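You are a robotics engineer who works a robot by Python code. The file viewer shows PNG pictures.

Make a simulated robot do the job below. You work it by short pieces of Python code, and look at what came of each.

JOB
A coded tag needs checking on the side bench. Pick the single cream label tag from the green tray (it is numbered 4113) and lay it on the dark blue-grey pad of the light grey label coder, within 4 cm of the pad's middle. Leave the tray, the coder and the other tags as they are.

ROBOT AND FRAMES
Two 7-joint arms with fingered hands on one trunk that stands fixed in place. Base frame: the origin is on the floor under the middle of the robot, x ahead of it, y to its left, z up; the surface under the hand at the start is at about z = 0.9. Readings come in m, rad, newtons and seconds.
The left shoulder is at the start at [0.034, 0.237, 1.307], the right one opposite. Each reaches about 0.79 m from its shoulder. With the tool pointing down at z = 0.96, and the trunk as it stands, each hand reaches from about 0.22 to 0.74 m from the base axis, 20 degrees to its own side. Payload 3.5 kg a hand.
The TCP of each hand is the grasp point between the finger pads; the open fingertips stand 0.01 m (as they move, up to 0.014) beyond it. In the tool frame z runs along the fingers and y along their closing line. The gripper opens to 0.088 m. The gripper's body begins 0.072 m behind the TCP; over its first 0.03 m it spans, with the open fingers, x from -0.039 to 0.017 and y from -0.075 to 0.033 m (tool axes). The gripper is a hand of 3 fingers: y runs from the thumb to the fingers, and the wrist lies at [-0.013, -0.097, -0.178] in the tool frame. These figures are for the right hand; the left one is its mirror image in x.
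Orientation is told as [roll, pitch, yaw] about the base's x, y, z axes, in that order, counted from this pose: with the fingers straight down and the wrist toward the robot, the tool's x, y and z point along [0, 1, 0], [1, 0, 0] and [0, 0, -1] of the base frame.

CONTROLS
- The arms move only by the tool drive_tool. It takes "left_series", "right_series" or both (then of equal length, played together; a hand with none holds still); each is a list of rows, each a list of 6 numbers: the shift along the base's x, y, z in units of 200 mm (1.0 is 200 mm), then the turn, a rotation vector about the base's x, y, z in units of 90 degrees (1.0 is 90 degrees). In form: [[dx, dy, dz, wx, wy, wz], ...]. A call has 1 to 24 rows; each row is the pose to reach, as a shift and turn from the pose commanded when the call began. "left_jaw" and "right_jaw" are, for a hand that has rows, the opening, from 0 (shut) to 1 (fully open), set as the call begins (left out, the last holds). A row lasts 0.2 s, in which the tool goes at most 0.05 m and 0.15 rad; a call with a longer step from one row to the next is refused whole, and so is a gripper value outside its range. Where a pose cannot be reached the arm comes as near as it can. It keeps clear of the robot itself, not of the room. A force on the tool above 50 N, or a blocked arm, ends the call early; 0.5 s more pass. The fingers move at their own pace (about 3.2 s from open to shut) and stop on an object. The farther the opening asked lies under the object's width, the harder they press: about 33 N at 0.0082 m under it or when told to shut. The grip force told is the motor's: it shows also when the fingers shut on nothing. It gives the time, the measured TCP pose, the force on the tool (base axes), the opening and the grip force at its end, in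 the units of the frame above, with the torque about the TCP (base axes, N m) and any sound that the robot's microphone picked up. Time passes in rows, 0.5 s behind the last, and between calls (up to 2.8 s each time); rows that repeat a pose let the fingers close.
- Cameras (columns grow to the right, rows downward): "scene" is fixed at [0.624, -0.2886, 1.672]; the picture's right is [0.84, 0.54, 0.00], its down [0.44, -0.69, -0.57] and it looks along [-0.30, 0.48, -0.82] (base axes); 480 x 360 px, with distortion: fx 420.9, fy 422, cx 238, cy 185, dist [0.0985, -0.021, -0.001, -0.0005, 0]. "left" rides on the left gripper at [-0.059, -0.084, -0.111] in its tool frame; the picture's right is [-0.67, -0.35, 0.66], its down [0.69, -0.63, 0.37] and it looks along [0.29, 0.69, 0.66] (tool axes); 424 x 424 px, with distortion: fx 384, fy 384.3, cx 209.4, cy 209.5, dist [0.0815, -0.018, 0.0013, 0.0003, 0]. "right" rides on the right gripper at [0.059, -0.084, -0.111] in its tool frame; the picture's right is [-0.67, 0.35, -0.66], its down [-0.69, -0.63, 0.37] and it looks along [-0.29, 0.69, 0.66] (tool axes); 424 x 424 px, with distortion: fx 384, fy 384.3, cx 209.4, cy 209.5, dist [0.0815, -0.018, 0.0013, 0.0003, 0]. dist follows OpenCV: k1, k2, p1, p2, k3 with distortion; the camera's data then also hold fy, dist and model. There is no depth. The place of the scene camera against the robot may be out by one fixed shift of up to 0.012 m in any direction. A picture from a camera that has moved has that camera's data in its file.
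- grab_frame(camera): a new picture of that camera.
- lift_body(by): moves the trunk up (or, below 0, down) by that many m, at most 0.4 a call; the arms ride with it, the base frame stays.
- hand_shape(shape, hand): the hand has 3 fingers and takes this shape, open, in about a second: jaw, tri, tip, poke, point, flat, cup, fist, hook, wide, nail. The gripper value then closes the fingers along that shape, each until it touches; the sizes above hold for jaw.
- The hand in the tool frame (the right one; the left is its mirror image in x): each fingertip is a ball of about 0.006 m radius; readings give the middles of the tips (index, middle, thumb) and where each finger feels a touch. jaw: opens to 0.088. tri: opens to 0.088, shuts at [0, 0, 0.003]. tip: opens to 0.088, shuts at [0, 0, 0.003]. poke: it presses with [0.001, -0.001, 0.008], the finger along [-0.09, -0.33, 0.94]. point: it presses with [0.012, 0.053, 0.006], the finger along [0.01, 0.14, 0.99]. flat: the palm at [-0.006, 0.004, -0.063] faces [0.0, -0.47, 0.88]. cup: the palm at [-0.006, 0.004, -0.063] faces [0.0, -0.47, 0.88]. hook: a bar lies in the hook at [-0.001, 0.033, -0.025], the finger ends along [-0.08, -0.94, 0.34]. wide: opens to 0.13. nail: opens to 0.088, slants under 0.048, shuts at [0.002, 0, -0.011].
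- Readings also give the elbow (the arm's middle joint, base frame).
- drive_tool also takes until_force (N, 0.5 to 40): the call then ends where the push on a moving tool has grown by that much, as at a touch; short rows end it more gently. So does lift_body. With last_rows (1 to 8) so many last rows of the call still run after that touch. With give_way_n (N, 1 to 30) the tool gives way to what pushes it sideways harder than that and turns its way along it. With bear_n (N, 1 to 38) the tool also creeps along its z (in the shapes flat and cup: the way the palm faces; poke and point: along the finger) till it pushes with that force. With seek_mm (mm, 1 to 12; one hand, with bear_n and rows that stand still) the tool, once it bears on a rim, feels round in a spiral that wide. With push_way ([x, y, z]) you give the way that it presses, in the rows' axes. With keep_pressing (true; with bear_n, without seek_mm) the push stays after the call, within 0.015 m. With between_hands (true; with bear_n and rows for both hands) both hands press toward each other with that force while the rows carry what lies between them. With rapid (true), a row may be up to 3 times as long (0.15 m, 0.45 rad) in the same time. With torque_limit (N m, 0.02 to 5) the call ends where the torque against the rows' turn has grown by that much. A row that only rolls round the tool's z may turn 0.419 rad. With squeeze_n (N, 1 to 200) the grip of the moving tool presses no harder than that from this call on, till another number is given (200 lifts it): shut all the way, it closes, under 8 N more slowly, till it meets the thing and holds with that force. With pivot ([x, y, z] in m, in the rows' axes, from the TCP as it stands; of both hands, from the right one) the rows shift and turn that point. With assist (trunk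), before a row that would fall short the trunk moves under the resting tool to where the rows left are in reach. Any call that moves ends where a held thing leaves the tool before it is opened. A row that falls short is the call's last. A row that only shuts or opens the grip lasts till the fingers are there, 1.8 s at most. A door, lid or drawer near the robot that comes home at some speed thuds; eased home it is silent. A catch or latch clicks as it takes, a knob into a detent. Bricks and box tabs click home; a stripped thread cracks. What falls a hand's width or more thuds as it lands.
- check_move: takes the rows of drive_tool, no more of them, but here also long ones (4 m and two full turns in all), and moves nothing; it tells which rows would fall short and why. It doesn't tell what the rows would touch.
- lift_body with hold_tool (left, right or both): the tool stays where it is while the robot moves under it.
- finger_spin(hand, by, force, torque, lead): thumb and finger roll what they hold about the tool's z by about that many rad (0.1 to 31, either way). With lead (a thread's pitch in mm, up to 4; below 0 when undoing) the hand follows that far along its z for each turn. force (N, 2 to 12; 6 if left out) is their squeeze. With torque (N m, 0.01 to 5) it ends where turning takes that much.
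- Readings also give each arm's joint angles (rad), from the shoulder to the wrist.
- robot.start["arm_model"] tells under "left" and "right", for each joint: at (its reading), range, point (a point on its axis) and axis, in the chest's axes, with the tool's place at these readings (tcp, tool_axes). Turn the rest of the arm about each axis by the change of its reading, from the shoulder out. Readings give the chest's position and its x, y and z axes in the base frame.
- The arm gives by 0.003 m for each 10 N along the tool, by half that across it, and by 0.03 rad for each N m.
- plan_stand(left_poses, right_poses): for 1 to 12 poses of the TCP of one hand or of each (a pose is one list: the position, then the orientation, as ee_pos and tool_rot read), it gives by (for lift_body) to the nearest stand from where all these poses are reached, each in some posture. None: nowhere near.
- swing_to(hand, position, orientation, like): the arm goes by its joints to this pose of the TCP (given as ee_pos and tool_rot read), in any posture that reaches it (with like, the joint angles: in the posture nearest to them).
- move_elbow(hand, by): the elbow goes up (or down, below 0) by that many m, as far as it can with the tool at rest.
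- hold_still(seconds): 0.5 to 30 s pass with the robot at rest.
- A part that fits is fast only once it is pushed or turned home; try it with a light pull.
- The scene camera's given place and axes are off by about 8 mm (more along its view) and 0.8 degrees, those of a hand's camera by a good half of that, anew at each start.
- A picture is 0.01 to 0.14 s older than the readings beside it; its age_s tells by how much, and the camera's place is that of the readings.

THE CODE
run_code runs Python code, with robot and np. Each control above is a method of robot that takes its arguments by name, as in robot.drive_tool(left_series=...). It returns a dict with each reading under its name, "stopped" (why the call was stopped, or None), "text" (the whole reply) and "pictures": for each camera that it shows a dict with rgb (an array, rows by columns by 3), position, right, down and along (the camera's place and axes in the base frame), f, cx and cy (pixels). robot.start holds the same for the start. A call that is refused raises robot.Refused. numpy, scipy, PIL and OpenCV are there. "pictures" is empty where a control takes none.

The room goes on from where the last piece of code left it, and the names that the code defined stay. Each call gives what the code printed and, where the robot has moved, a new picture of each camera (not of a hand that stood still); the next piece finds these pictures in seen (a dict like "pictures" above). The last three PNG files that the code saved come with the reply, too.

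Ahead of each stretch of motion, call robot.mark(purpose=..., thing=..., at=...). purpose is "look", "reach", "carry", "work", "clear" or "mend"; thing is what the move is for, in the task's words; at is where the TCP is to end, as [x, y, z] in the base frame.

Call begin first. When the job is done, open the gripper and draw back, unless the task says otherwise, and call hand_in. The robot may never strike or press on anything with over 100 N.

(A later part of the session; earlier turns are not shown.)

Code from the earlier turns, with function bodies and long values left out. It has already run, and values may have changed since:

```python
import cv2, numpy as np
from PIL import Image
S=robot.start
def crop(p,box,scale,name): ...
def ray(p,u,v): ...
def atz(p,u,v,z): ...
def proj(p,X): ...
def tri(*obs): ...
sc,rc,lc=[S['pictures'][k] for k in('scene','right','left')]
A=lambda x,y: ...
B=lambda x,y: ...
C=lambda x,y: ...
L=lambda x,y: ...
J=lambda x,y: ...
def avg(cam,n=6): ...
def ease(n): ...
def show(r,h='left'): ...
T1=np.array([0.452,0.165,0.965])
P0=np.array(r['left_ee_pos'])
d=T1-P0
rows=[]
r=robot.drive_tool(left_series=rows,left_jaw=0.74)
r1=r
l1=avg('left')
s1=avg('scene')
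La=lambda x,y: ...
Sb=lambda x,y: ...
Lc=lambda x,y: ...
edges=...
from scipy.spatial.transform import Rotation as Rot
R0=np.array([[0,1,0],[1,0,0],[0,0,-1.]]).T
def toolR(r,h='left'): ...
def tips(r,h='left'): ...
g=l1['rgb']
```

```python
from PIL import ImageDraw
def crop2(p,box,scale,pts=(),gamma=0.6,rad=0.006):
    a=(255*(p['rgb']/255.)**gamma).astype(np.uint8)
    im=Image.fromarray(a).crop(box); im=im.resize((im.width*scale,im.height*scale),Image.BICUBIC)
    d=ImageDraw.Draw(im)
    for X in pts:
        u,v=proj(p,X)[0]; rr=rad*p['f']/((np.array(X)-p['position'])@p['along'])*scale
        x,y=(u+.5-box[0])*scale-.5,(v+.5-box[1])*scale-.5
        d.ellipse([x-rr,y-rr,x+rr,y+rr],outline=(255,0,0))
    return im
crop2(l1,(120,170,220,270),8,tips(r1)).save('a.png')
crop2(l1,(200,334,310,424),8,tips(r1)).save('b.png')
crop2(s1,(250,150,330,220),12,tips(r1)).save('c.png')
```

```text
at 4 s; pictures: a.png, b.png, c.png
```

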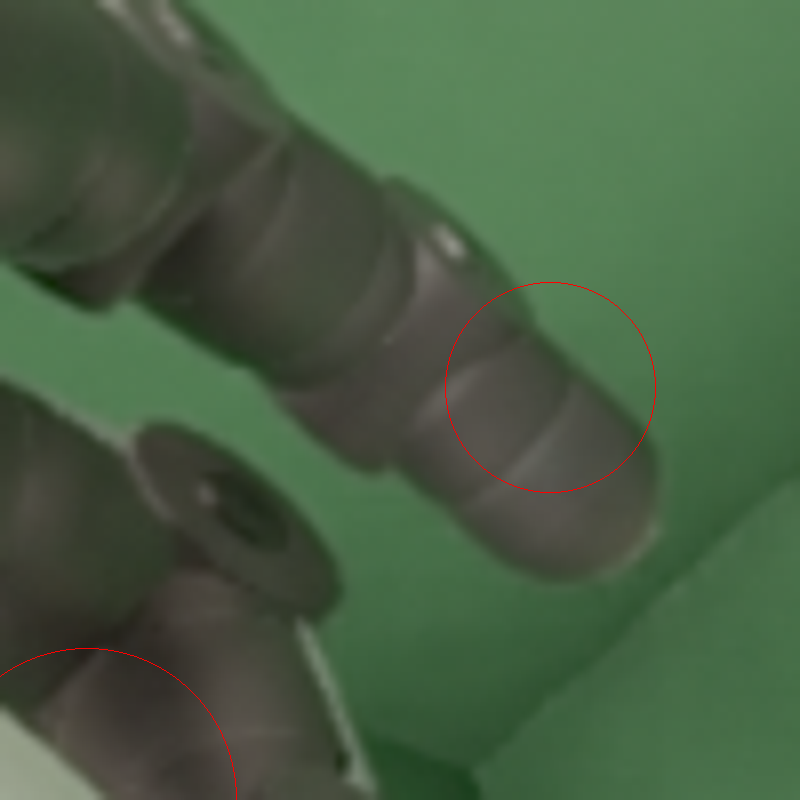

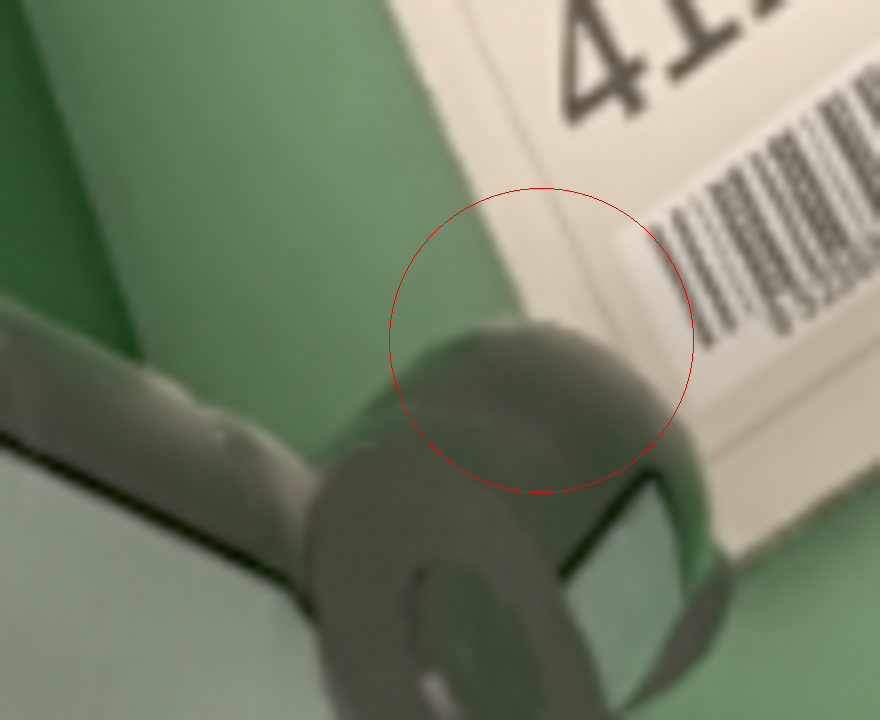

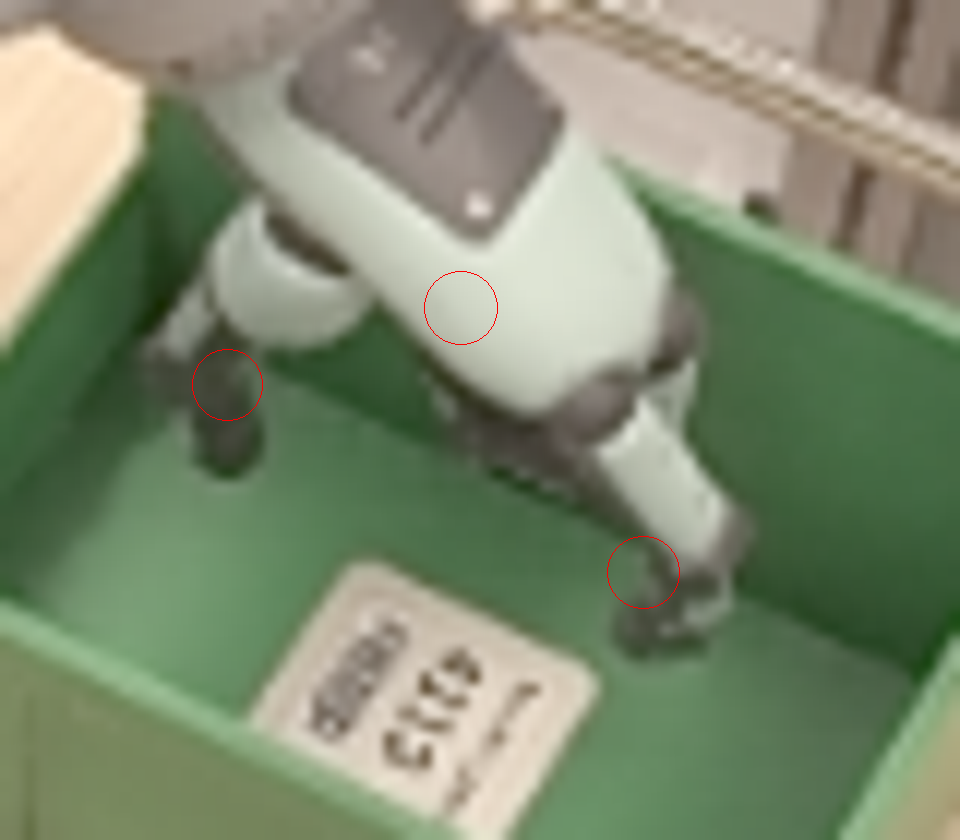

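```python
from scipy.optimize import least_squares
def Z(box,s): return lambda x,y:(box[0]+(x+.5)/s-.5,box[1]+(y+.5)/s-.5)
def corr(p,e):
    M=np.stack([p['right'],p['down'],p['along']],1)
    q=dict(p); q['position']=p['position']+M@e[:3]
    M2=M@Rot.from_rotvec(e[3:]).as_matrix()
    q['right'],q['down'],q['along']=M2.T; return q
t1=tips(r1); tl=tips(S); tr=tips(S,'right')
known=[(1,l1,Z((120,170),8)(560,480),t1[0],1.5),(1,l1,Z((200,334),8)(535,492),t1[2],2.5),
 (0,s1,Z((250,150),12)(228,444),t1[2],.7),(0,s1,Z((250,150),12)(649,625),t1[0],.7),
 (0,sc,Z((250,0),7)(843,726),tl[0],1),(0,sc,Z((250,0),7)(437,558),tl[2],1),(0,sc,Z((60,20),5)(702,998),tr[1],1.5),
 (2,rc,C(682,288),tr[0],2),(2,rc,C(741,351),tr[1],2),(1,lc,(193.5,210),tl[0],2),(1,lc,(174.5,230),tl[1],2)]
feats={'4':[(1,l1,La(255,585)),(0,s1,Sb(570,412))],'3':[(1,l1,La(412,470)),(0,s1,Sb(480,555))],'bar':[(1,l1,La(422,655)),(0,s1,Sb(395,432))],
 'corner':[(1,l1,La(88,460)),(0,s1,Sb(815,422))],'rim':[(1,l1,Lc(435,21)),(0,sc,A(660,668))],
 'knot':[(0,sc,J(112,203)),(1,lc,L(272,506))],'lid':[(0,sc,J(312,275)),(1,lc,L(178,175)),(1,l1,Lc(191,132))],'rim2':[(0,sc,A(868,298)),(1,lc,L(338,681))]}
for n,b,c in [('pad far left',(733,314),(59,197)),('pad far right',(590,589),(249,366)),('pad near right',(361,449),(127,500)),('disp',(743,417),(145,223)),('disp2',(822,462),(184,191)),('green',(324,536),(203,538)),('orange',(243,673),(293,611))]:
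    feats[n]=[(0,sc,B(*b)),(2,rc,C(*c))]
sig=np.array([.005,.005,.008,.008,.008,.008]+[.003,.003,.004,.005,.005,.005]*2)
def solve():
    names=list(feats)
    x0=np.concatenate([np.zeros(18)]+[tri(*[(p,*uv) for _,p,uv in feats[n]])[0] for n in names])
    def res(x):
        E=x[:18].reshape(3,6); o=[x[:18]/sig]
        for c,p,uv,X,s in known: o.append((proj(corr(p,E[c]),X)[0]-uv)/s)
        for i,n in enumerate(names):
            for c,p,uv in feats[n]: o.append((proj(corr(p,E[c]),x[18+3*i:21+3*i])[0]-uv)/(.5 if c==0 else 1.))
        return np.concatenate(o)
    so=least_squares(res,x0,x_scale=0.005)
    sd=np.sqrt(np.diag(np.linalg.inv(so.jac.T@so.jac)))
    print(so.cost,so.fun.round(1)); E=so.x[:18].reshape(3,6); print(E.round(4))
    for i,n in enumerate(names): print(n,so.x[18+3*i:21+3*i].round(4),sd[18+3*i:21+3*i].round(4))
    return E,{n:so.x[18+3*i:21+3*i] for i,n in enumerate(names)}
E,F=solve()
zt=np.mean([F[k][2] for k in('4','3','bar','corner')]); print('tag top',zt)
l1c=corr(l1,E[1]); scc=corr(sc,E[0])
for k,e in edges.items(): print('  ',k,[atz(l1c,*La(*q),zt)[:2].round(4).tolist() for q in e])
zp=np.mean([F[k][2] for k in F if k.startswith('pad')])
pad=np.array([atz(scc,*B(*q),zp) for q in[(513,190),(733,314),(590,589),(361,449)]]); print(pad.round(4),pad.mean(0))
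print('rim',[atz(scc,*A(*q),F['rim'][2]).round(4) for q in[(868,298),(660,668),(110,378),(335,65)]])
```

```text
17.595740975725754 [ 0.1 -0.6  0.5  1.2 -0.1  1.7 -0.  -1.9 -0.4  1.2 -1.1 -0.6  0.3  0.4
  1.2  0.2  0.2  0.1  0.8  1.8  0.9  0.2  0.   0.1  0.   0.4  0.2  0.4
  1.2  0.1 -0.3  0.1  0.4  0.6 -0.2 -0.3 -1.7 -1.1 -0.7 -1.7  0.1 -0.
  0.1 -0.1  0.1 -0.   0.1 -0.1 -0.   0.  -0.   0.  -0.2  0.1 -0.2  0.3
  0.2 -0.   0.3 -0.3  0.2 -0.1  0.3  0.  -0.9 -0.2 -1.5 -0.9  0.7  0.2
  0.1 -0.   0.   0.   0.3 -0.3  0.1  0.5 -0.2  0.1 -0.1 -0.3  0.1 -0.1
  0.   0.2  0.3 -0.2  0.1  0.5 -0.   0.  -0.  -0.1 -0.2  0.1 -0.1 -0.3
 -0.5  0.2 -0.2 -0.8]
[[ 0.0007 -0.003   0.004   0.0093 -0.0007  0.0132]
 [-0.     -0.0056 -0.0015  0.0061 -0.0057 -0.0028]
 [ 0.001   0.0012  0.0048  0.0012  0.001   0.0003]]
4 [0.4522 0.1812 0.9067] [0.001  0.0012 0.0022]
3 [0.4523 0.1609 0.9058] [0.001  0.001  0.0022]
bar [0.4375 0.169  0.9067] [0.001  0.0012 0.0024]
corner [0.475  0.1932 0.9066] [0.0011 0.0012 0.002 ]
rim [0.5418 0.0926 1.0005] [0.0011 0.0008 0.0011]
knot [0.6303 0.2273 0.9024] [0.0014 0.0018 0.003 ]
lid [0.679  0.1799 0.9831] [0.0013 0.0012 0.0014]
rim2 [0.5397 0.2267 1.0005] [0.001  0.0013 0.0022]
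pad far left [0.5807 0.0239 0.9335] [0.0013 0.0018 0.004 ]
pad far right [ 0.5809 -0.0693  0.9322] [0.0014 0.0013 0.0039]
pad near right [ 0.5063 -0.0697  0.9322] [0.0013 0.0013 0.004 ]
disp [ 0.5966 -0.0031  0.9346] [0.0014 0.0016 0.004 ]
disp2 [ 0.6213 -0.0031  0.9344] [0.0014 0.0017 0.004 ]
green [ 0.5106 -0.098   0.9379] [0.0013 0.0012 0.0039]
orange [ 0.5105 -0.1411  0.9388] [0.0014 0.0012 0.0039]
tag top 0.9064369498069189
   far [[0.4748, 0.1867], [0.4754, 0.161], [0.4759, 0.1334]]
   right [[0.4684, 0.1272], [0.4508, 0.1271], [0.43, 0.1274]]
   near [[0.4248, 0.1325], [0.4249, 0.1573], [0.4249, 0.1849]]
   left [[0.4691, 0.1937], [0.4562, 0.194], [0.4437, 0.194]]
[[ 0.5055  0.0236  0.9326]
 [ 0.5805  0.0238  0.9326]
 [ 0.581  -0.0693  0.9326]
 [ 0.5063 -0.0699  0.9326]] [ 0.54333859 -0.02294032  0.93264657]
rim [array([0.5397, 0.2267, 1.0005]), array([0.5417, 0.0921, 1.0005]), array([0.3747, 0.0942, 1.0005]), array([0.3724, 0.2232, 1.0005])]
at 4 s; pictures: none, as the robot has not moved
```

```python
T2=np.array([0.4505,0.1605,0.914])
robot.mark(purpose='reach',thing='cream label tag 4113 in the green tray',at=[0.4505,0.1605,0.907])
d=T2-np.array(r1['left_ee_pos'])
rows=[]
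for s in ease(5):
    sx=1-(1-s)**2
    rows.append([d[0]*sx/.2,d[1]*sx/.2,d[2]*s/.2,0,0,-0.028*sx/(np.pi/2)])
r2=robot.drive_tool(left_series=rows,left_jaw=0.67); show(r2)
l2=avg('left',3); s2=avg('scene',3)
print(tips(r2))
crop2(corr(l2,E[1]),(110,170,350,410),4,tips(r2),gamma=.8).save('a.png')
crop2(corr(s2,E[0]),(210,130,350,260),7,tips(r2),gamma=.8).save('b.png')
```

```text
stopped: None t 5.5
  left_ee_pos [0.4501, 0.1601, 0.9137]
  left_tool_rot [-0.002, 0.004, 0.01]
  left_force [0.3, -0.5, -0.4]
  left_torque [0.0, 0.0, 0.01]
  left_opening 0.0261
  left_grasp_force 0.0
  left_shape nail
  left_fingertips [[-0.0012, 0.0233, -0.0082], [0.0072, -0.004, -0.0425], [0.0001, -0.023, -0.0072]]
  left_joint angles [0.667, 0.799, -1.058, 1.901, 0.763, -1.484, 1.689]
  left_elbow [0.2052, 0.4165, 1.1319]
  left joints allow a turn about the tool's z of [0.873, -1.571]
[[0.47344329 0.15914978 0.92180912]
 [0.44619732 0.16734632 0.95620118]
 [0.42712899 0.15998469 0.92099173]]
at 6 s; pictures: scene, left, a.png, b.png
```

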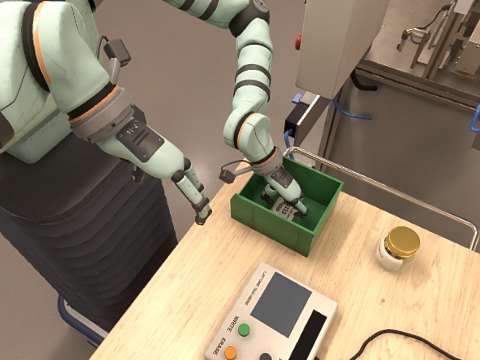

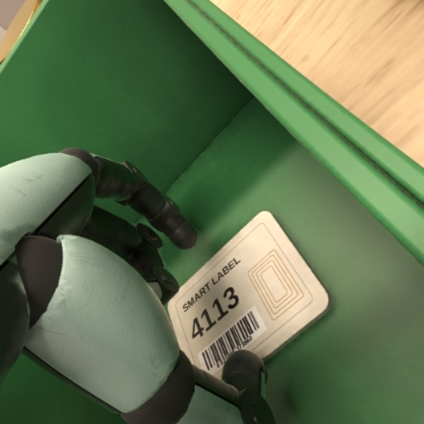

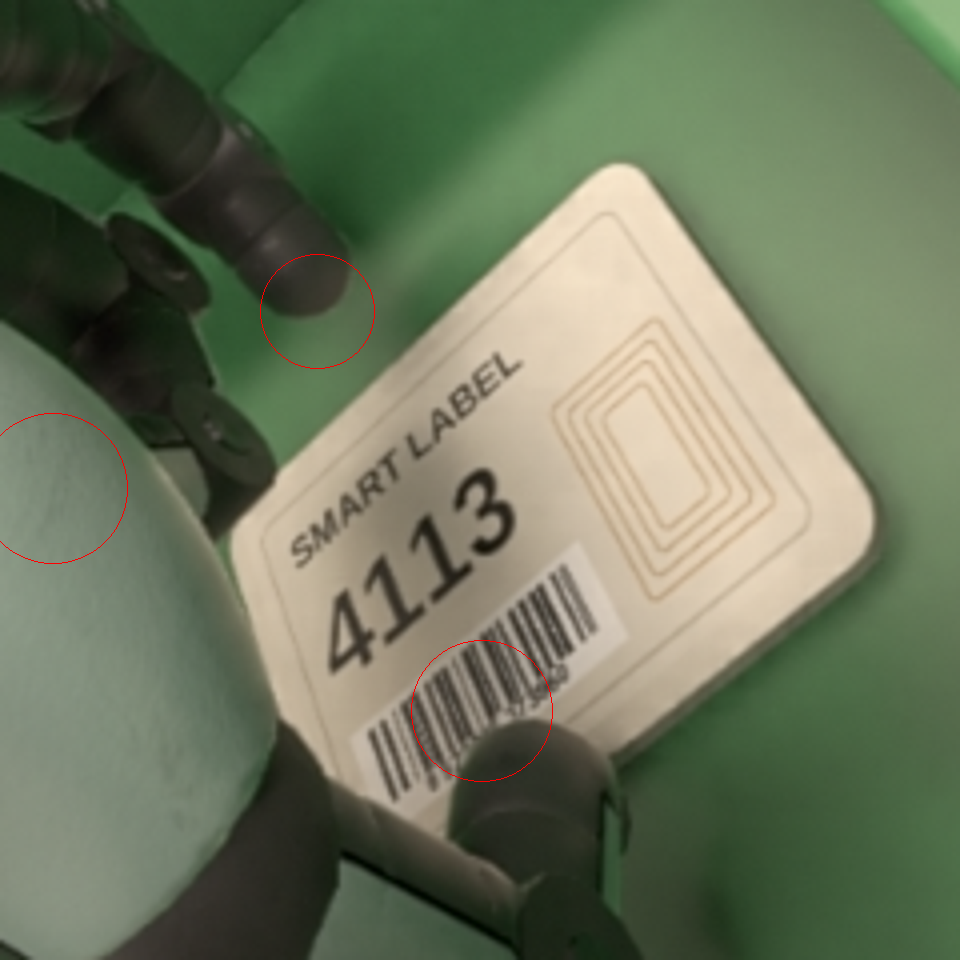

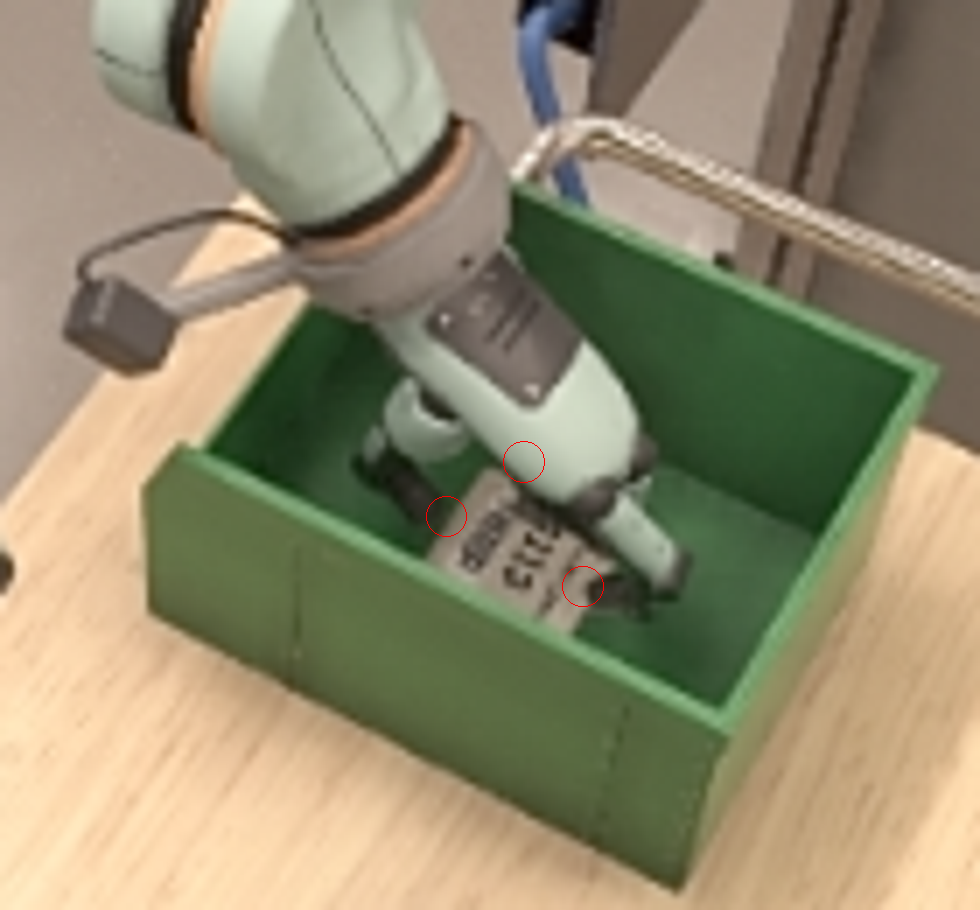

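```python
g=robot.grab_frame(camera='left'); print(g['text'])
print(r2['text'])
print(robot.check_move(left_series=[[0,0,0,0,0,0]])['text'])
l2c=corr(l2,E[1]); s2c=corr(s2,E[0])
Za=Z((110,170),4); Zb=Z((210,130),7)
print('index',tri((l2c,*Za(300,268)),(s2c,*Zb(606,594))))
print('thumb',tri((l2c,*Za(530,795)),(s2c,*Zb(420,506))))
print('4',tri((l2c,*Za(358,628)),(l1c,*La(255,585))),'bar corner',tri((l2c,*Za(580,541)),(l1c,*La(524,507))),tri((l2c,*Za(657,317)),(l1c,*La(603,275))))
```

```text
taken
time: 5.5
left_ee_pos: [0.4501, 0.1601, 0.9137]
left_tool_rot: [-0.002, 0.004, 0.01]
left_force: [0.3, -0.5, -0.4]
left_torque: [0.0, 0.0, 0.01]
left_opening: 0.0261
left_grasp_force: 0.0
left_shape: nail
left_fingertips: [[-0.0012, 0.0233, -0.0082], [0.0072, -0.004, -0.0425], [0.0001, -0.023, -0.0072]]
left_joint angles: [0.667, 0.799, -1.058, 1.901, 0.763, -1.484, 1.689]
left_elbow: [0.2052, 0.4165, 1.1319]
right_ee_pos: [0.3966, -0.0858, 1.2443]
right_tool_rot: [0.0, 0.002, 0.001]
right_force: [-0.7, 0.2, 0.7]
right_torque: [0.0, -0.03, 0.02]
right_opening: 0.0879
right_grasp_force: 0.1
right_shape: jaw
right_fingertips: [[0.0054, 0.049, 0.0017], [-0.0086, 0.0507, 0.0029], [-0.0007, -0.0498, 0.0011]]
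right_joint angles: [1.698, 0.995, -1.143, 2.224, 1.95, -1.988, 2.241]
right_elbow: [0.2825, -0.3863, 1.4066]
left joints allow a turn about the tool's z of: [0.873, -1.571]
trunk travel left (down, up): [-0.37, 0.084]
chest position: [-0.021, 0.0005, 1.2957]
chest axes: [[0.9997, 0.0, -0.0224], [0.0, 1.0, -0.0003], [0.0224, 0.0003, 0.9997]]
every row is in reach
left fingertips at the last pose, as now bent (base frame): [[0.484, 0.161, 0.921], [0.448, 0.168, 0.955], [0.418, 0.16, 0.922]]
index (array([0.4805, 0.1598, 0.9216]), [0.0006, 0.0006])
thumb (array([0.4186, 0.1586, 0.9217]), [0.0001, 0.0001])
4 (array([0.4568, 0.1851, 0.8978]), [0.0005, 0.0005]) bar corner (array([0.4463, 0.1551, 0.899 ]), [0.0003, 0.0003]) (array([0.4593, 0.1352, 0.9003]), [0.0005, 0.0005])
at 6 s; pictures: scene
```

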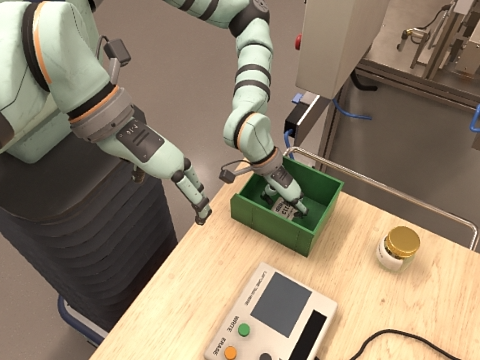

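```python
r3=robot.hold_still(seconds=0.5); show(r3)
l3=avg('left',3); s3=avg('scene',3)
print(tips(r3))
crop2(corr(l3,E[1]),(110,170,350,410),4,tips(r3),gamma=.8).save('a.png')
crop2(corr(s3,E[0]),(250,170,330,240),12,tips(r3),gamma=.8).save('b.png')
```

```text
stopped: None t 6.2
  left_ee_pos [0.45, 0.1601, 0.9138]
  left_tool_rot [-0.002, 0.004, 0.012]
  left_force [-0.7, -0.4, -0.4]
  left_mean force [-0.06, -0.2, -0.13]
  left_torque [0.0, 0.0, -0.03]
  left_opening 0.0586
  left_grasp_force 0.1
  left_shape nail
  left_fingertips [[0.0002, 0.0345, -0.0045], [0.0074, -0.002, -0.0398], [0.0005, -0.0365, -0.0055]]
  left_joint angles [0.667, 0.799, -1.058, 1.901, 0.763, -1.484, 1.689]
  left_elbow [0.2052, 0.4165, 1.1319]
[[0.48451273 0.16072319 0.91816156]
 [0.44806954 0.16755696 0.9535928 ]
 [0.41351878 0.16017324 0.91944494]]
at 6 s; pictures: scene, a.png, b.png
```

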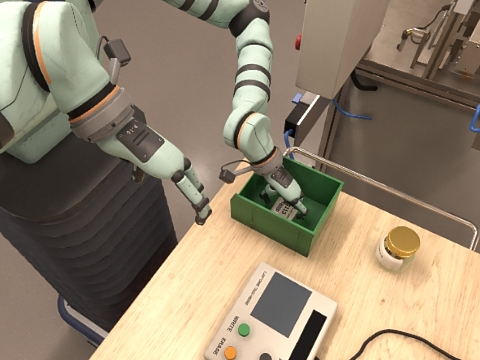

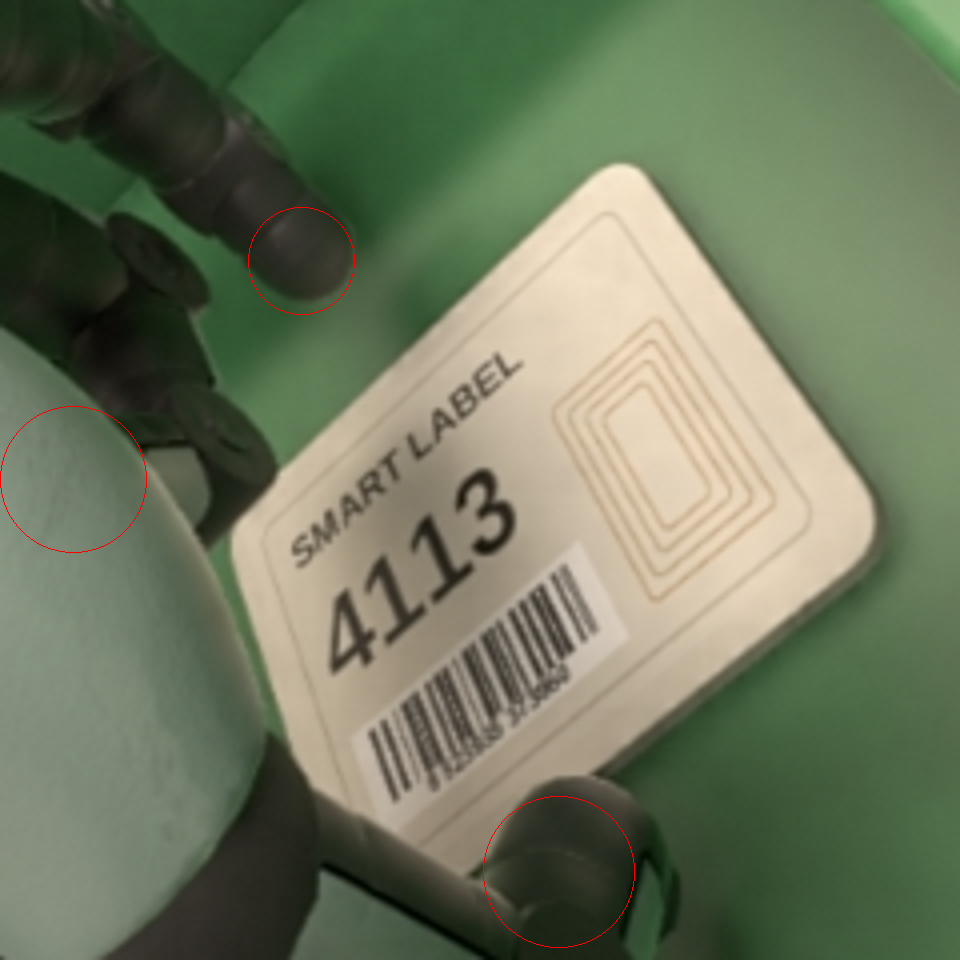

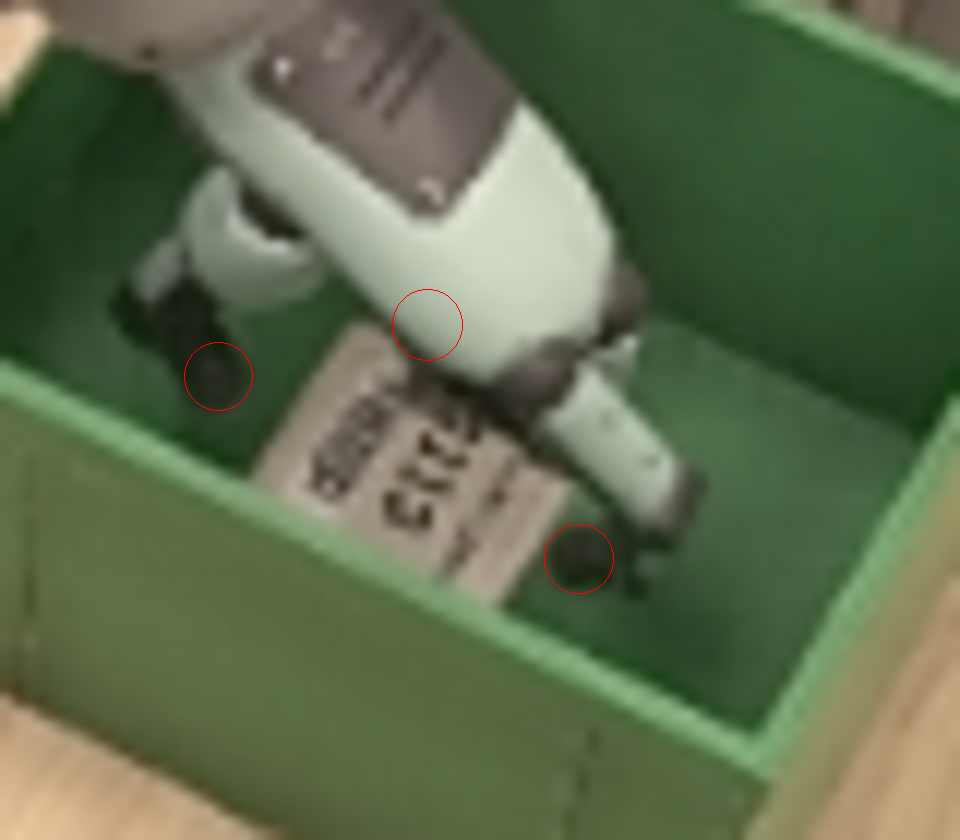

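```python
t3=tips(r3)
known+= [(1,l3,Za(303,249),t3[0],2),(1,l3,Za(567,853),t3[2],3),(0,s3,Z((250,170),12)(214,376),t3[2],.7),(0,s3,Z((250,170),12)(581,555),t3[0],.7)]
feats['4'].append((1,l3,Za(358,628))); feats['3'].append((1,l3,Za(484,513))); feats['bar'].append((1,l3,Za(484,685)))
feats['bc']=[(1,l3,Za(580,541)),(1,l1,La(524,507))]; feats['ant']=[(1,l3,Za(657,317)),(1,l1,La(603,275))]
E,F=solve()
l3c=corr(l3,E[1])
e3={'far':[(290,459),(430,328),(590,178)],'right':[(655,185),(750,318),(865,480)],'near':[(850,562),(750,641),(620,745)],'left':[(240,590),(262,660),(285,735)]}
for z in(0.899,0.903,0.906):
    o={k:np.mean([atz(l3c,*Za(*q),z) for q in e],0) for k,e in e3.items()}
    print(z,'x',o['near'][0].round(4),o['far'][0].round(4),'y',o['right'][1].round(4),o['left'][1].round(4))
```

```text
25.62772290634445 [ 0.1 -0.9  0.6  0.9 -0.   1.5 -0.1 -1.6 -0.8  1.9 -1.  -1.1  0.3  0.4
  1.2  0.3  0.2  0.1  1.1  1.5  0.8 -1.  -0.1 -0.3 -0.1  0.1  0.3  0.2
  1.3 -0.1 -0.4  0.2  0.4  0.7 -0.1 -0.2 -1.4 -1.2 -0.3 -1.9  0.1  1.2
 -0.7  0.6  0.4 -0.4 -0.4  0.1  1.4 -0.5  0.5  0.7 -1.2  0.7  0.3 -0.3
  0.1  0.  -0.2  0.3  0.6 -0.4  0.1  0.5 -0.6  0.4 -0.   0.  -0.   0.
  0.3 -0.1  0.4 -0.5  0.  -0.   0.   0.  -0.9 -0.5 -2.  -0.7  1.1 -0.2
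 -0.3  0.1 -0.2 -0.   0.4 -0.3  0.1  0.5 -0.2  0.1 -0.1 -0.4  0.1 -0.1
  0.   0.2  0.3 -0.2  0.1  0.5 -0.   0.  -0.  -0.1 -0.2  0.1 -0.1 -0.3
 -0.6  0.2 -0.2 -0.8 -0.1  0.4  0.2 -0.5 -0.3  0.7  0.4 -0.9]
[[ 0.0007 -0.0044  0.0047  0.0069 -0.0003  0.0123]
 [-0.0003 -0.0048 -0.0032  0.0094 -0.005  -0.0053]
 [ 0.001   0.0012  0.005   0.0016  0.0009  0.0006]]
4 [0.4529 0.1819 0.9036] [0.0009 0.001  0.0015]
3 [0.4526 0.1612 0.9042] [0.0009 0.0008 0.0015]
bar [0.4379 0.1696 0.904 ] [0.0008 0.0009 0.0016]
corner [0.4753 0.1937 0.9054] [0.001  0.0011 0.0018]
rim [0.5422 0.0922 1.0012] [0.001  0.0007 0.001 ]
knot [0.6305 0.2263 0.9032] [0.0013 0.0017 0.0028]
lid [0.6789 0.1793 0.9842] [0.0012 0.0011 0.0013]
rim2 [0.5398 0.2261 1.0004] [0.0009 0.0012 0.0021]
pad far left [0.5811 0.0239 0.9332] [0.0012 0.0018 0.004 ]
pad far right [ 0.5813 -0.0693  0.9319] [0.0013 0.0013 0.0039]
pad near right [ 0.5067 -0.0696  0.9318] [0.0012 0.0012 0.004 ]
disp [ 0.5971 -0.003   0.9343] [0.0012 0.0016 0.0039]
disp2 [ 0.6217 -0.003   0.9342] [0.0013 0.0016 0.0039]
green [ 0.511  -0.098   0.9375] [0.0013 0.0012 0.0038]
orange [ 0.5109 -0.141   0.9384] [0.0013 0.0011 0.0038]
bc [0.445  0.1546 0.9005] [0.0017 0.0013 0.0031]
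ant [0.4582 0.1347 0.9016] [0.002  0.001  0.0031]
0.899 x 0.427 0.4808 y 0.1272 0.1985
0.903 x 0.4252 0.4773 y 0.1262 0.1953
0.906 x 0.4238 0.4747 y 0.1255 0.193
at 6 s; pictures: none, as the robot has not moved
```

```python
robot.mark(purpose='reach',thing='cream label tag 4113 in the green tray',at=[0.4515,0.1607,0.902])
zs=[-0.004,-0.007,-0.0095,-0.0115,-0.013,-0.0145,-0.016,-0.0175,-0.019]
rows=[[0.0015*min(1,(i+1)/2)/.2,0.0006*min(1,(i+1)/2)/.2,z/.2,0,0,0] for i,z in enumerate(zs)]
r4=robot.drive_tool(left_series=rows,until_force=3); print(r4['text']); print(tips(r4))
l4=avg('left',2)
crop2(corr(l4,E[1]),(110,170,350,410),4,tips(r4),gamma=.8).save('a.png')
```

```text
time: 7.7
left_ee_pos: [0.4516, 0.1598, 0.9063]
left_tool_rot: [-0.002, 0.004, 0.012]
left_force: [0.8, -0.9, 0.5]
left_torque: [0.0, -0.04, -0.02]
left_opening: 0.0588
left_grasp_force: 0.1
left_shape: nail
left_fingertips: [[0.0002, 0.0345, -0.0045], [0.0074, -0.002, -0.0398], [0.0005, -0.0365, -0.0055]]
left_touch: [[-0.0028, 0.0361, 0.0025], -, -]
left_joint angles: [0.658, 0.789, -1.063, 1.873, 0.74, -1.454, 1.677]
left_elbow: [0.2045, 0.4133, 1.129]
right_ee_pos: [0.3968, -0.0858, 1.2442]
right_tool_rot: [0.0, 0.002, 0.001]
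right_force: [-0.5, 0.2, -0.1]
right_torque: [-0.02, 0.0, -0.02]
right_opening: 0.0879
right_grasp_force: 0.1
right_shape: jaw
right_fingertips: [[0.0054, 0.049, 0.0017], [-0.0086, 0.0507, 0.0029], [-0.0007, -0.0498, 0.0011]]
right_joint angles: [1.698, 0.995, -1.143, 2.224, 1.95, -1.988, 2.241]
right_elbow: [0.2825, -0.3863, 1.4066]
left joints allow a turn about the tool's z of: [0.873, -1.571]
trunk travel left (down, up): [-0.37, 0.084]
chest position: [-0.0208, 0.0006, 1.2957]
chest axes: [[0.9997, 0.0, -0.0226], [0.0, 1.0, -0.0003], [0.0226, 0.0003, 0.9997]]
stopped in row 5 (left hand): the force on the tool changed by as much as was asked; the commanded pose now lies on the row's line, as far along as the tool got
[[0.48611273 0.16042319 0.91066156]
 [0.44966954 0.16725696 0.9460928 ]
 [0.41511878 0.15987324 0.91194494]]
at 8 s; pictures: scene, left, a.png
```

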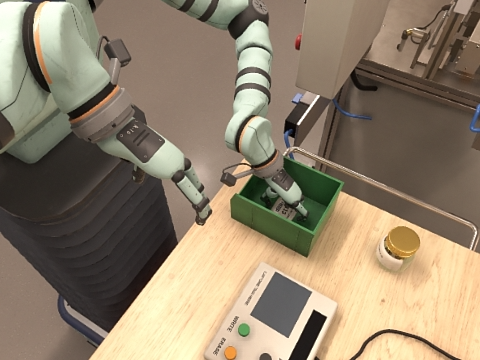

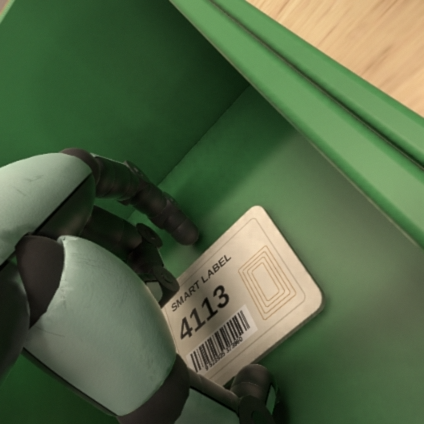

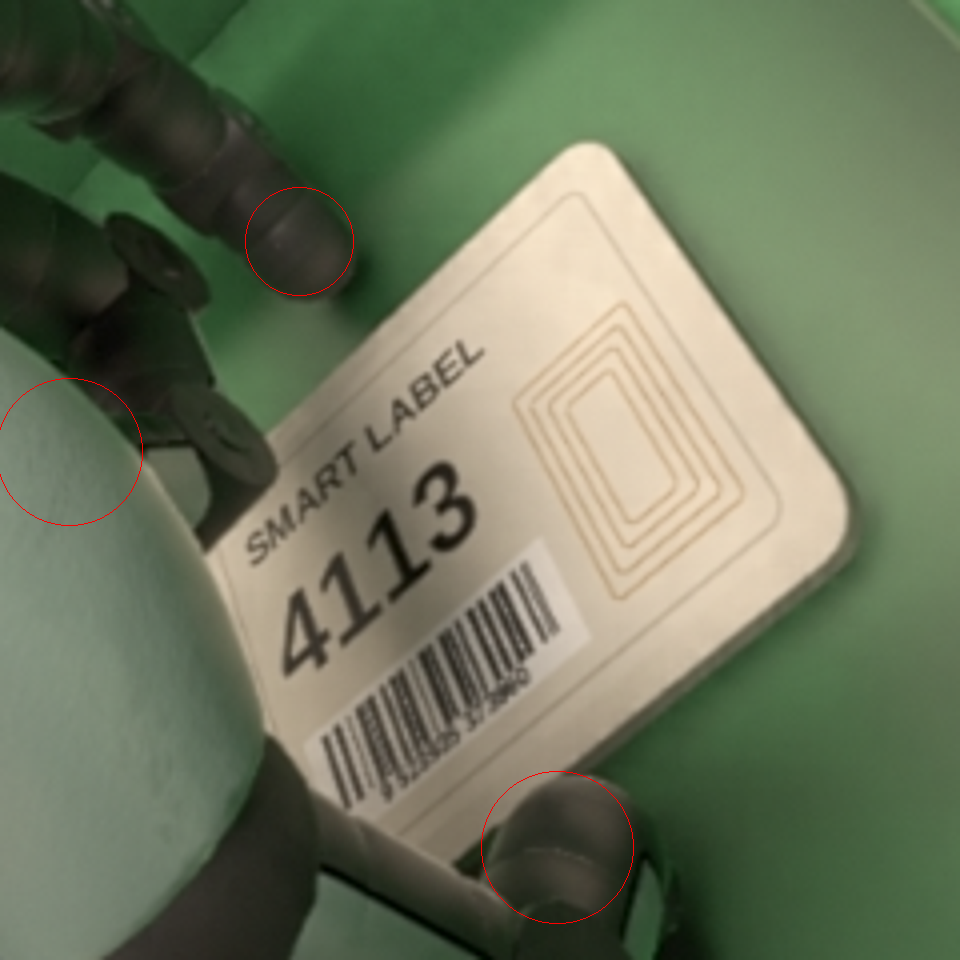

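```python
robot.mark(purpose='reach',thing='cream label tag 4113 in the green tray',at=[0.4515,0.160,0.904])
z6=[0,0,0,0,0,0]
r5=robot.drive_tool(left_series=[z6]*3,bear_n=3); show(r5)
r6=robot.drive_tool(left_series=[z6]*4,left_jaw=0,squeeze_n=5,bear_n=3); show(r6); print(r6['text'][-400:]); print(tips(r6))
l6=avg('left',2)
crop2(corr(l6,E[1]),(110,170,350,410),4,tips(r6),gamma=.8).save('a.png')
```

```text
stopped: None t 8.4
  left_ee_pos [0.4513, 0.1599, 0.9061]
  left_tool_rot [-0.002, 0.002, 0.012]
  left_force [-0.8, 0.6, 4.5]
  left_mean force [-0.08, 0.04, 2.49]
  left_torque [0.01, -0.05, 0.02]
  left_opening 0.0586
  left_grasp_force 0.0
  left_shape nail
  left_fingertips [[0.0002, 0.0345, -0.0045], [0.0074, -0.002, -0.0398], [0.0005, -0.0365, -0.0055]]
  left_touch [[-0.0027, 0.0355, 0.0037], None, [0.0041, -0.036, 0.0031]]
  left_joint angles [0.658, 0.789, -1.063, 1.871, 0.737, -1.452, 1.677]
  left_elbow [0.2045, 0.4133, 1.129]
  left joints allow a turn about the tool's z of [0.873, -1.571]
stopped: None t 11.9
  left_ee_pos [0.4523, 0.1616, 0.9008]
  left_tool_rot [-0.002, 0.004, 0.012]
  left_force [0.9, 0.2, 1.7]
  left_mean force [0.32, 0.12, 0.33]
  left_torque [-0.06, 0.0, -0.03]
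  left_opening 0.0
  left_grasp_force 5.7
  left_shape nail
  left_fingertips [[-0.003, 0.002, -0.0118], [0.0075, -0.0031, -0.0444], [-0.0014, -0.007, -0.0116]]
  left_joint angles [0.654, 0.784, -1.066, 1.861, 0.726, -1.442, 1.674]
  left_elbow [0.2046, 0.4142, 1.1286]
  left joints allow a turn about the tool's z of [0.873, -1.571]
 [-0.0086, 0.0507, 0.0029], [-0.0007, -0.0498, 0.0011]]
right_joint angles: [1.698, 0.995, -1.143, 2.224, 1.95, -1.988, 2.241]
right_elbow: [0.2825, -0.3863, 1.4066]
left joints allow a turn about the tool's z of: [0.873, -1.571]
trunk travel left (down, up): [-0.37, 0.084]
chest position: [-0.0216, 0.0005, 1.2963]
chest axes: [[0.9998, 0.0, -0.0223], [0.0, 1.0, -0.0002], [0.0223, 0.0002, 0.9998]]
[[0.45438278 0.15864839 0.91259788]
 [0.44928671 0.16915317 0.94519696]
 [0.44536349 0.16013986 0.91243068]]
at 12 s; pictures: scene, left, a.png
```

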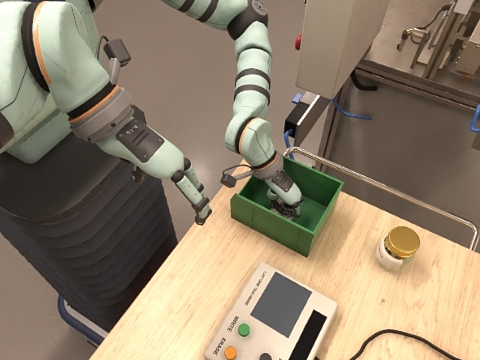

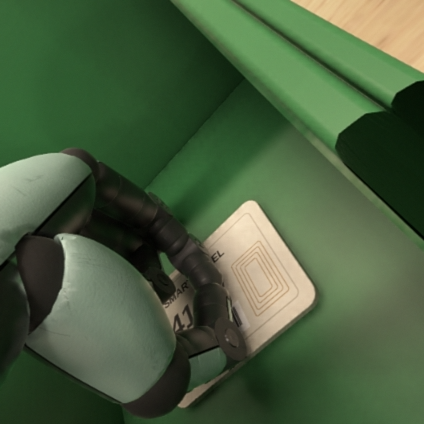

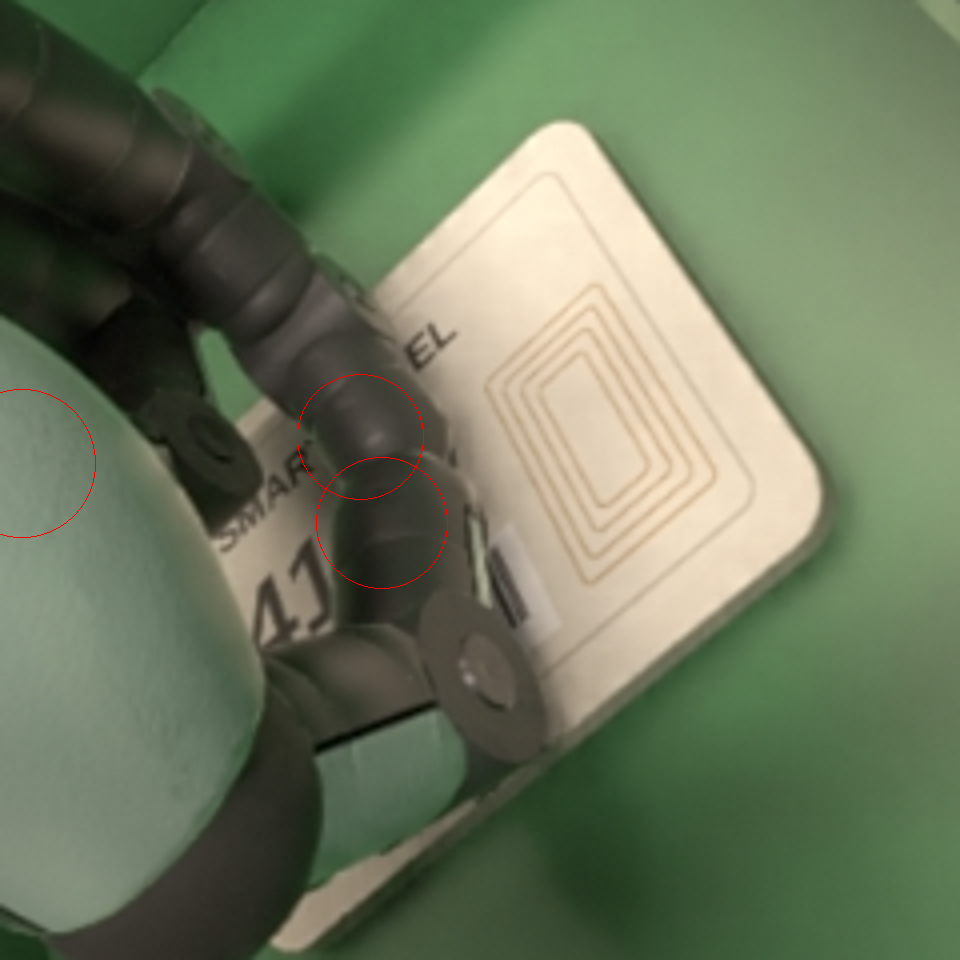

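```python
l6c=corr(l6,E[1])
e6={'far':[(390,272),(460,205),(535,135)],'right':[(600,145),(700,288),(810,455)],'near':[(800,540),(700,620),(580,716)]}
for z in(0.904,0.906):
    print(z,{k:[atz(l6c,*Za(*q),z)[:2].round(4).tolist() for q in e] for k,e in e6.items()})
robot.mark(purpose='mend',thing='cream label tag 4113 in the green tray',at=[0.4515,0.1605,0.907])
row=[-0.0005/.2,-0.0005/.2,0.0065/.2,0,0,0]
r7=robot.drive_tool(left_series=[row,row],left_jaw=0.615); show(r7); print(tips(r7))
l7=avg('left',2)
crop2(corr(l7,E[1]),(110,170,350,410),4,tips(r7),gamma=.7).save('a.png')
print(robot.check_move(left_series=[[0,0,0,0,0,0]])['text'])
```

```text
0.904 {'far': [[0.4755, 0.1525], [0.4754, 0.1416], [0.4751, 0.1305]], 'right': [[0.4679, 0.1254], [0.4474, 0.1253], [0.4284, 0.1256]], 'near': [[0.4234, 0.1302], [0.4234, 0.1409], [0.4236, 0.1545]]}
0.906 {'far': [[0.4735, 0.1515], [0.4734, 0.1408], [0.4732, 0.1299]], 'right': [[0.4661, 0.1249], [0.446, 0.1248], [0.4273, 0.1251]], 'near': [[0.4224, 0.1296], [0.4224, 0.1401], [0.4226, 0.1535]]}
stopped: None t 12.7
  left_ee_pos [0.4502, 0.1608, 0.9064]
  left_tool_rot [-0.002, 0.004, 0.012]
  left_force [0.1, -0.3, 0.1]
  left_torque [-0.02, -0.02, 0.0]
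  left_opening 0.0544
  left_grasp_force 0.1
  left_shape nail
  left_fingertips [[-0.0001, 0.0318, -0.0063], [0.0072, -0.0028, -0.0394], [-0.0004, -0.0326, -0.0077]]
  left_joint angles [0.658, 0.789, -1.059, 1.878, 0.742, -1.461, 1.679]
  left_elbow [0.2074, 0.4169, 1.1297]
  left joints allow a turn about the tool's z of [0.873, -1.571]
[[0.4820237  0.1610945  0.91257294]
 [0.44747041 0.16804655 0.94579641]
 [0.41763802 0.16002461 0.91423112]]
every row is in reach
left fingertips at the last pose, as now bent (base frame): [[0.483, 0.161, 0.914], [0.448, 0.168, 0.947], [0.419, 0.16, 0.915]]
at 13 s; pictures: scene, left, a.png
```

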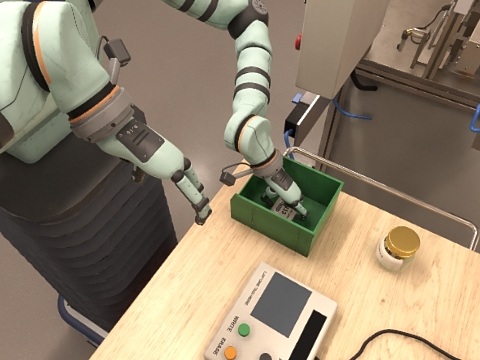

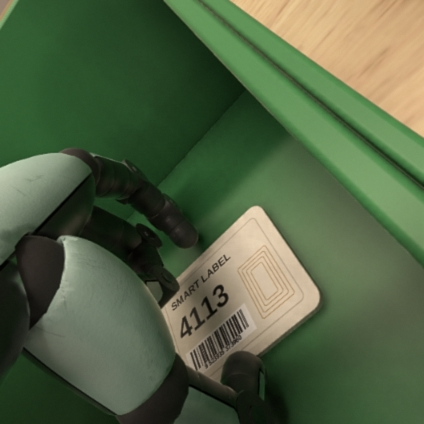

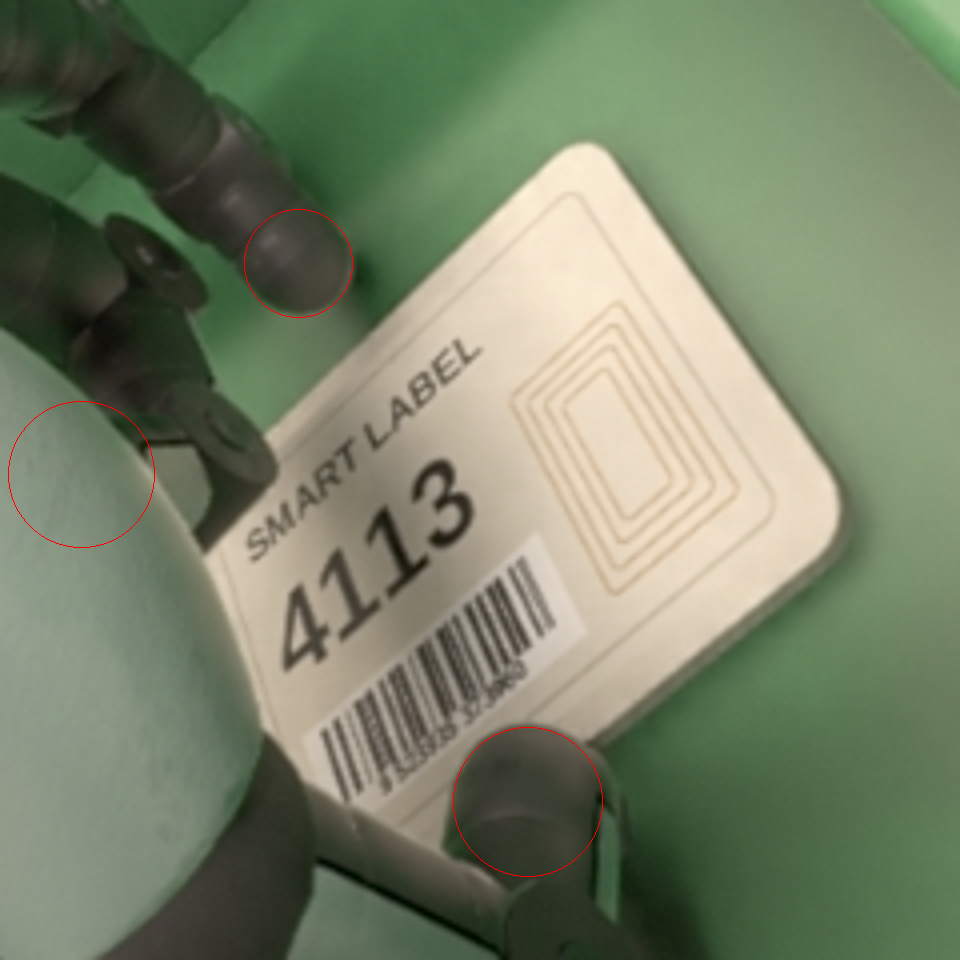

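```python
l7c=corr(l7,E[1])
e7={'far':[(290,412),(420,286),(555,155)],'near':[(820,560),(720,638),(610,727)]}
for z in(0.904,0.906):
    print(z,{k:[atz(l7c,*Za(*q),z)[:2].round(4).tolist() for q in e] for k,e in e7.items()})
robot.mark(purpose='mend',thing='cream label tag 4113 in the green tray',at=[0.450,0.1605,0.903])
r8=robot.drive_tool(left_series=[z6]*5,bear_n=6); show(r8); print(tips(r8))
l8=avg('left',2)
crop2(corr(l8,E[1]),(110,170,350,410),4,tips(r8),gamma=.7).save('a.png')
```

```text
0.904 {'far': [[0.4747, 0.1748], [0.4748, 0.1531], [0.475, 0.1321]], 'near': [[0.4229, 0.132], [0.423, 0.1429], [0.423, 0.1557]]}
0.906 {'far': [[0.4729, 0.1735], [0.473, 0.1522], [0.4731, 0.1315]], 'near': [[0.422, 0.1314], [0.4221, 0.1421], [0.4221, 0.1547]]}
stopped: None t 14.1
  left_ee_pos [0.4508, 0.1602, 0.9029]
  left_tool_rot [-0.002, 0.002, 0.012]
  left_force [0.1, -0.9, 6.9]
  left_mean force [-0.32, -0.09, 3.16]
  left_torque [0.02, -0.05, -0.01]
  left_opening 0.0539
  left_grasp_force 0.1
  left_shape nail
  left_fingertips [[0.0006, 0.033, -0.0069], [0.0072, -0.0028, -0.0394], [-0.0001, -0.0343, -0.007]]
  left_touch [[-0.003, 0.032, -0.0018], None, [0.003, -0.0314, 0.0002]]
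  left_joint angles [0.651, 0.782, -1.063, 1.864, 0.726, -1.445, 1.674]
  left_elbow [0.2054, 0.4141, 1.1282]
  left joints allow a turn about the tool's z of [0.873, -1.571]
[[0.48380399 0.16120991 0.90973277]
 [0.44799163 0.16744561 0.94229104]
 [0.41651757 0.15970259 0.90996877]]
at 14 s; pictures: scene, left, a.png
```

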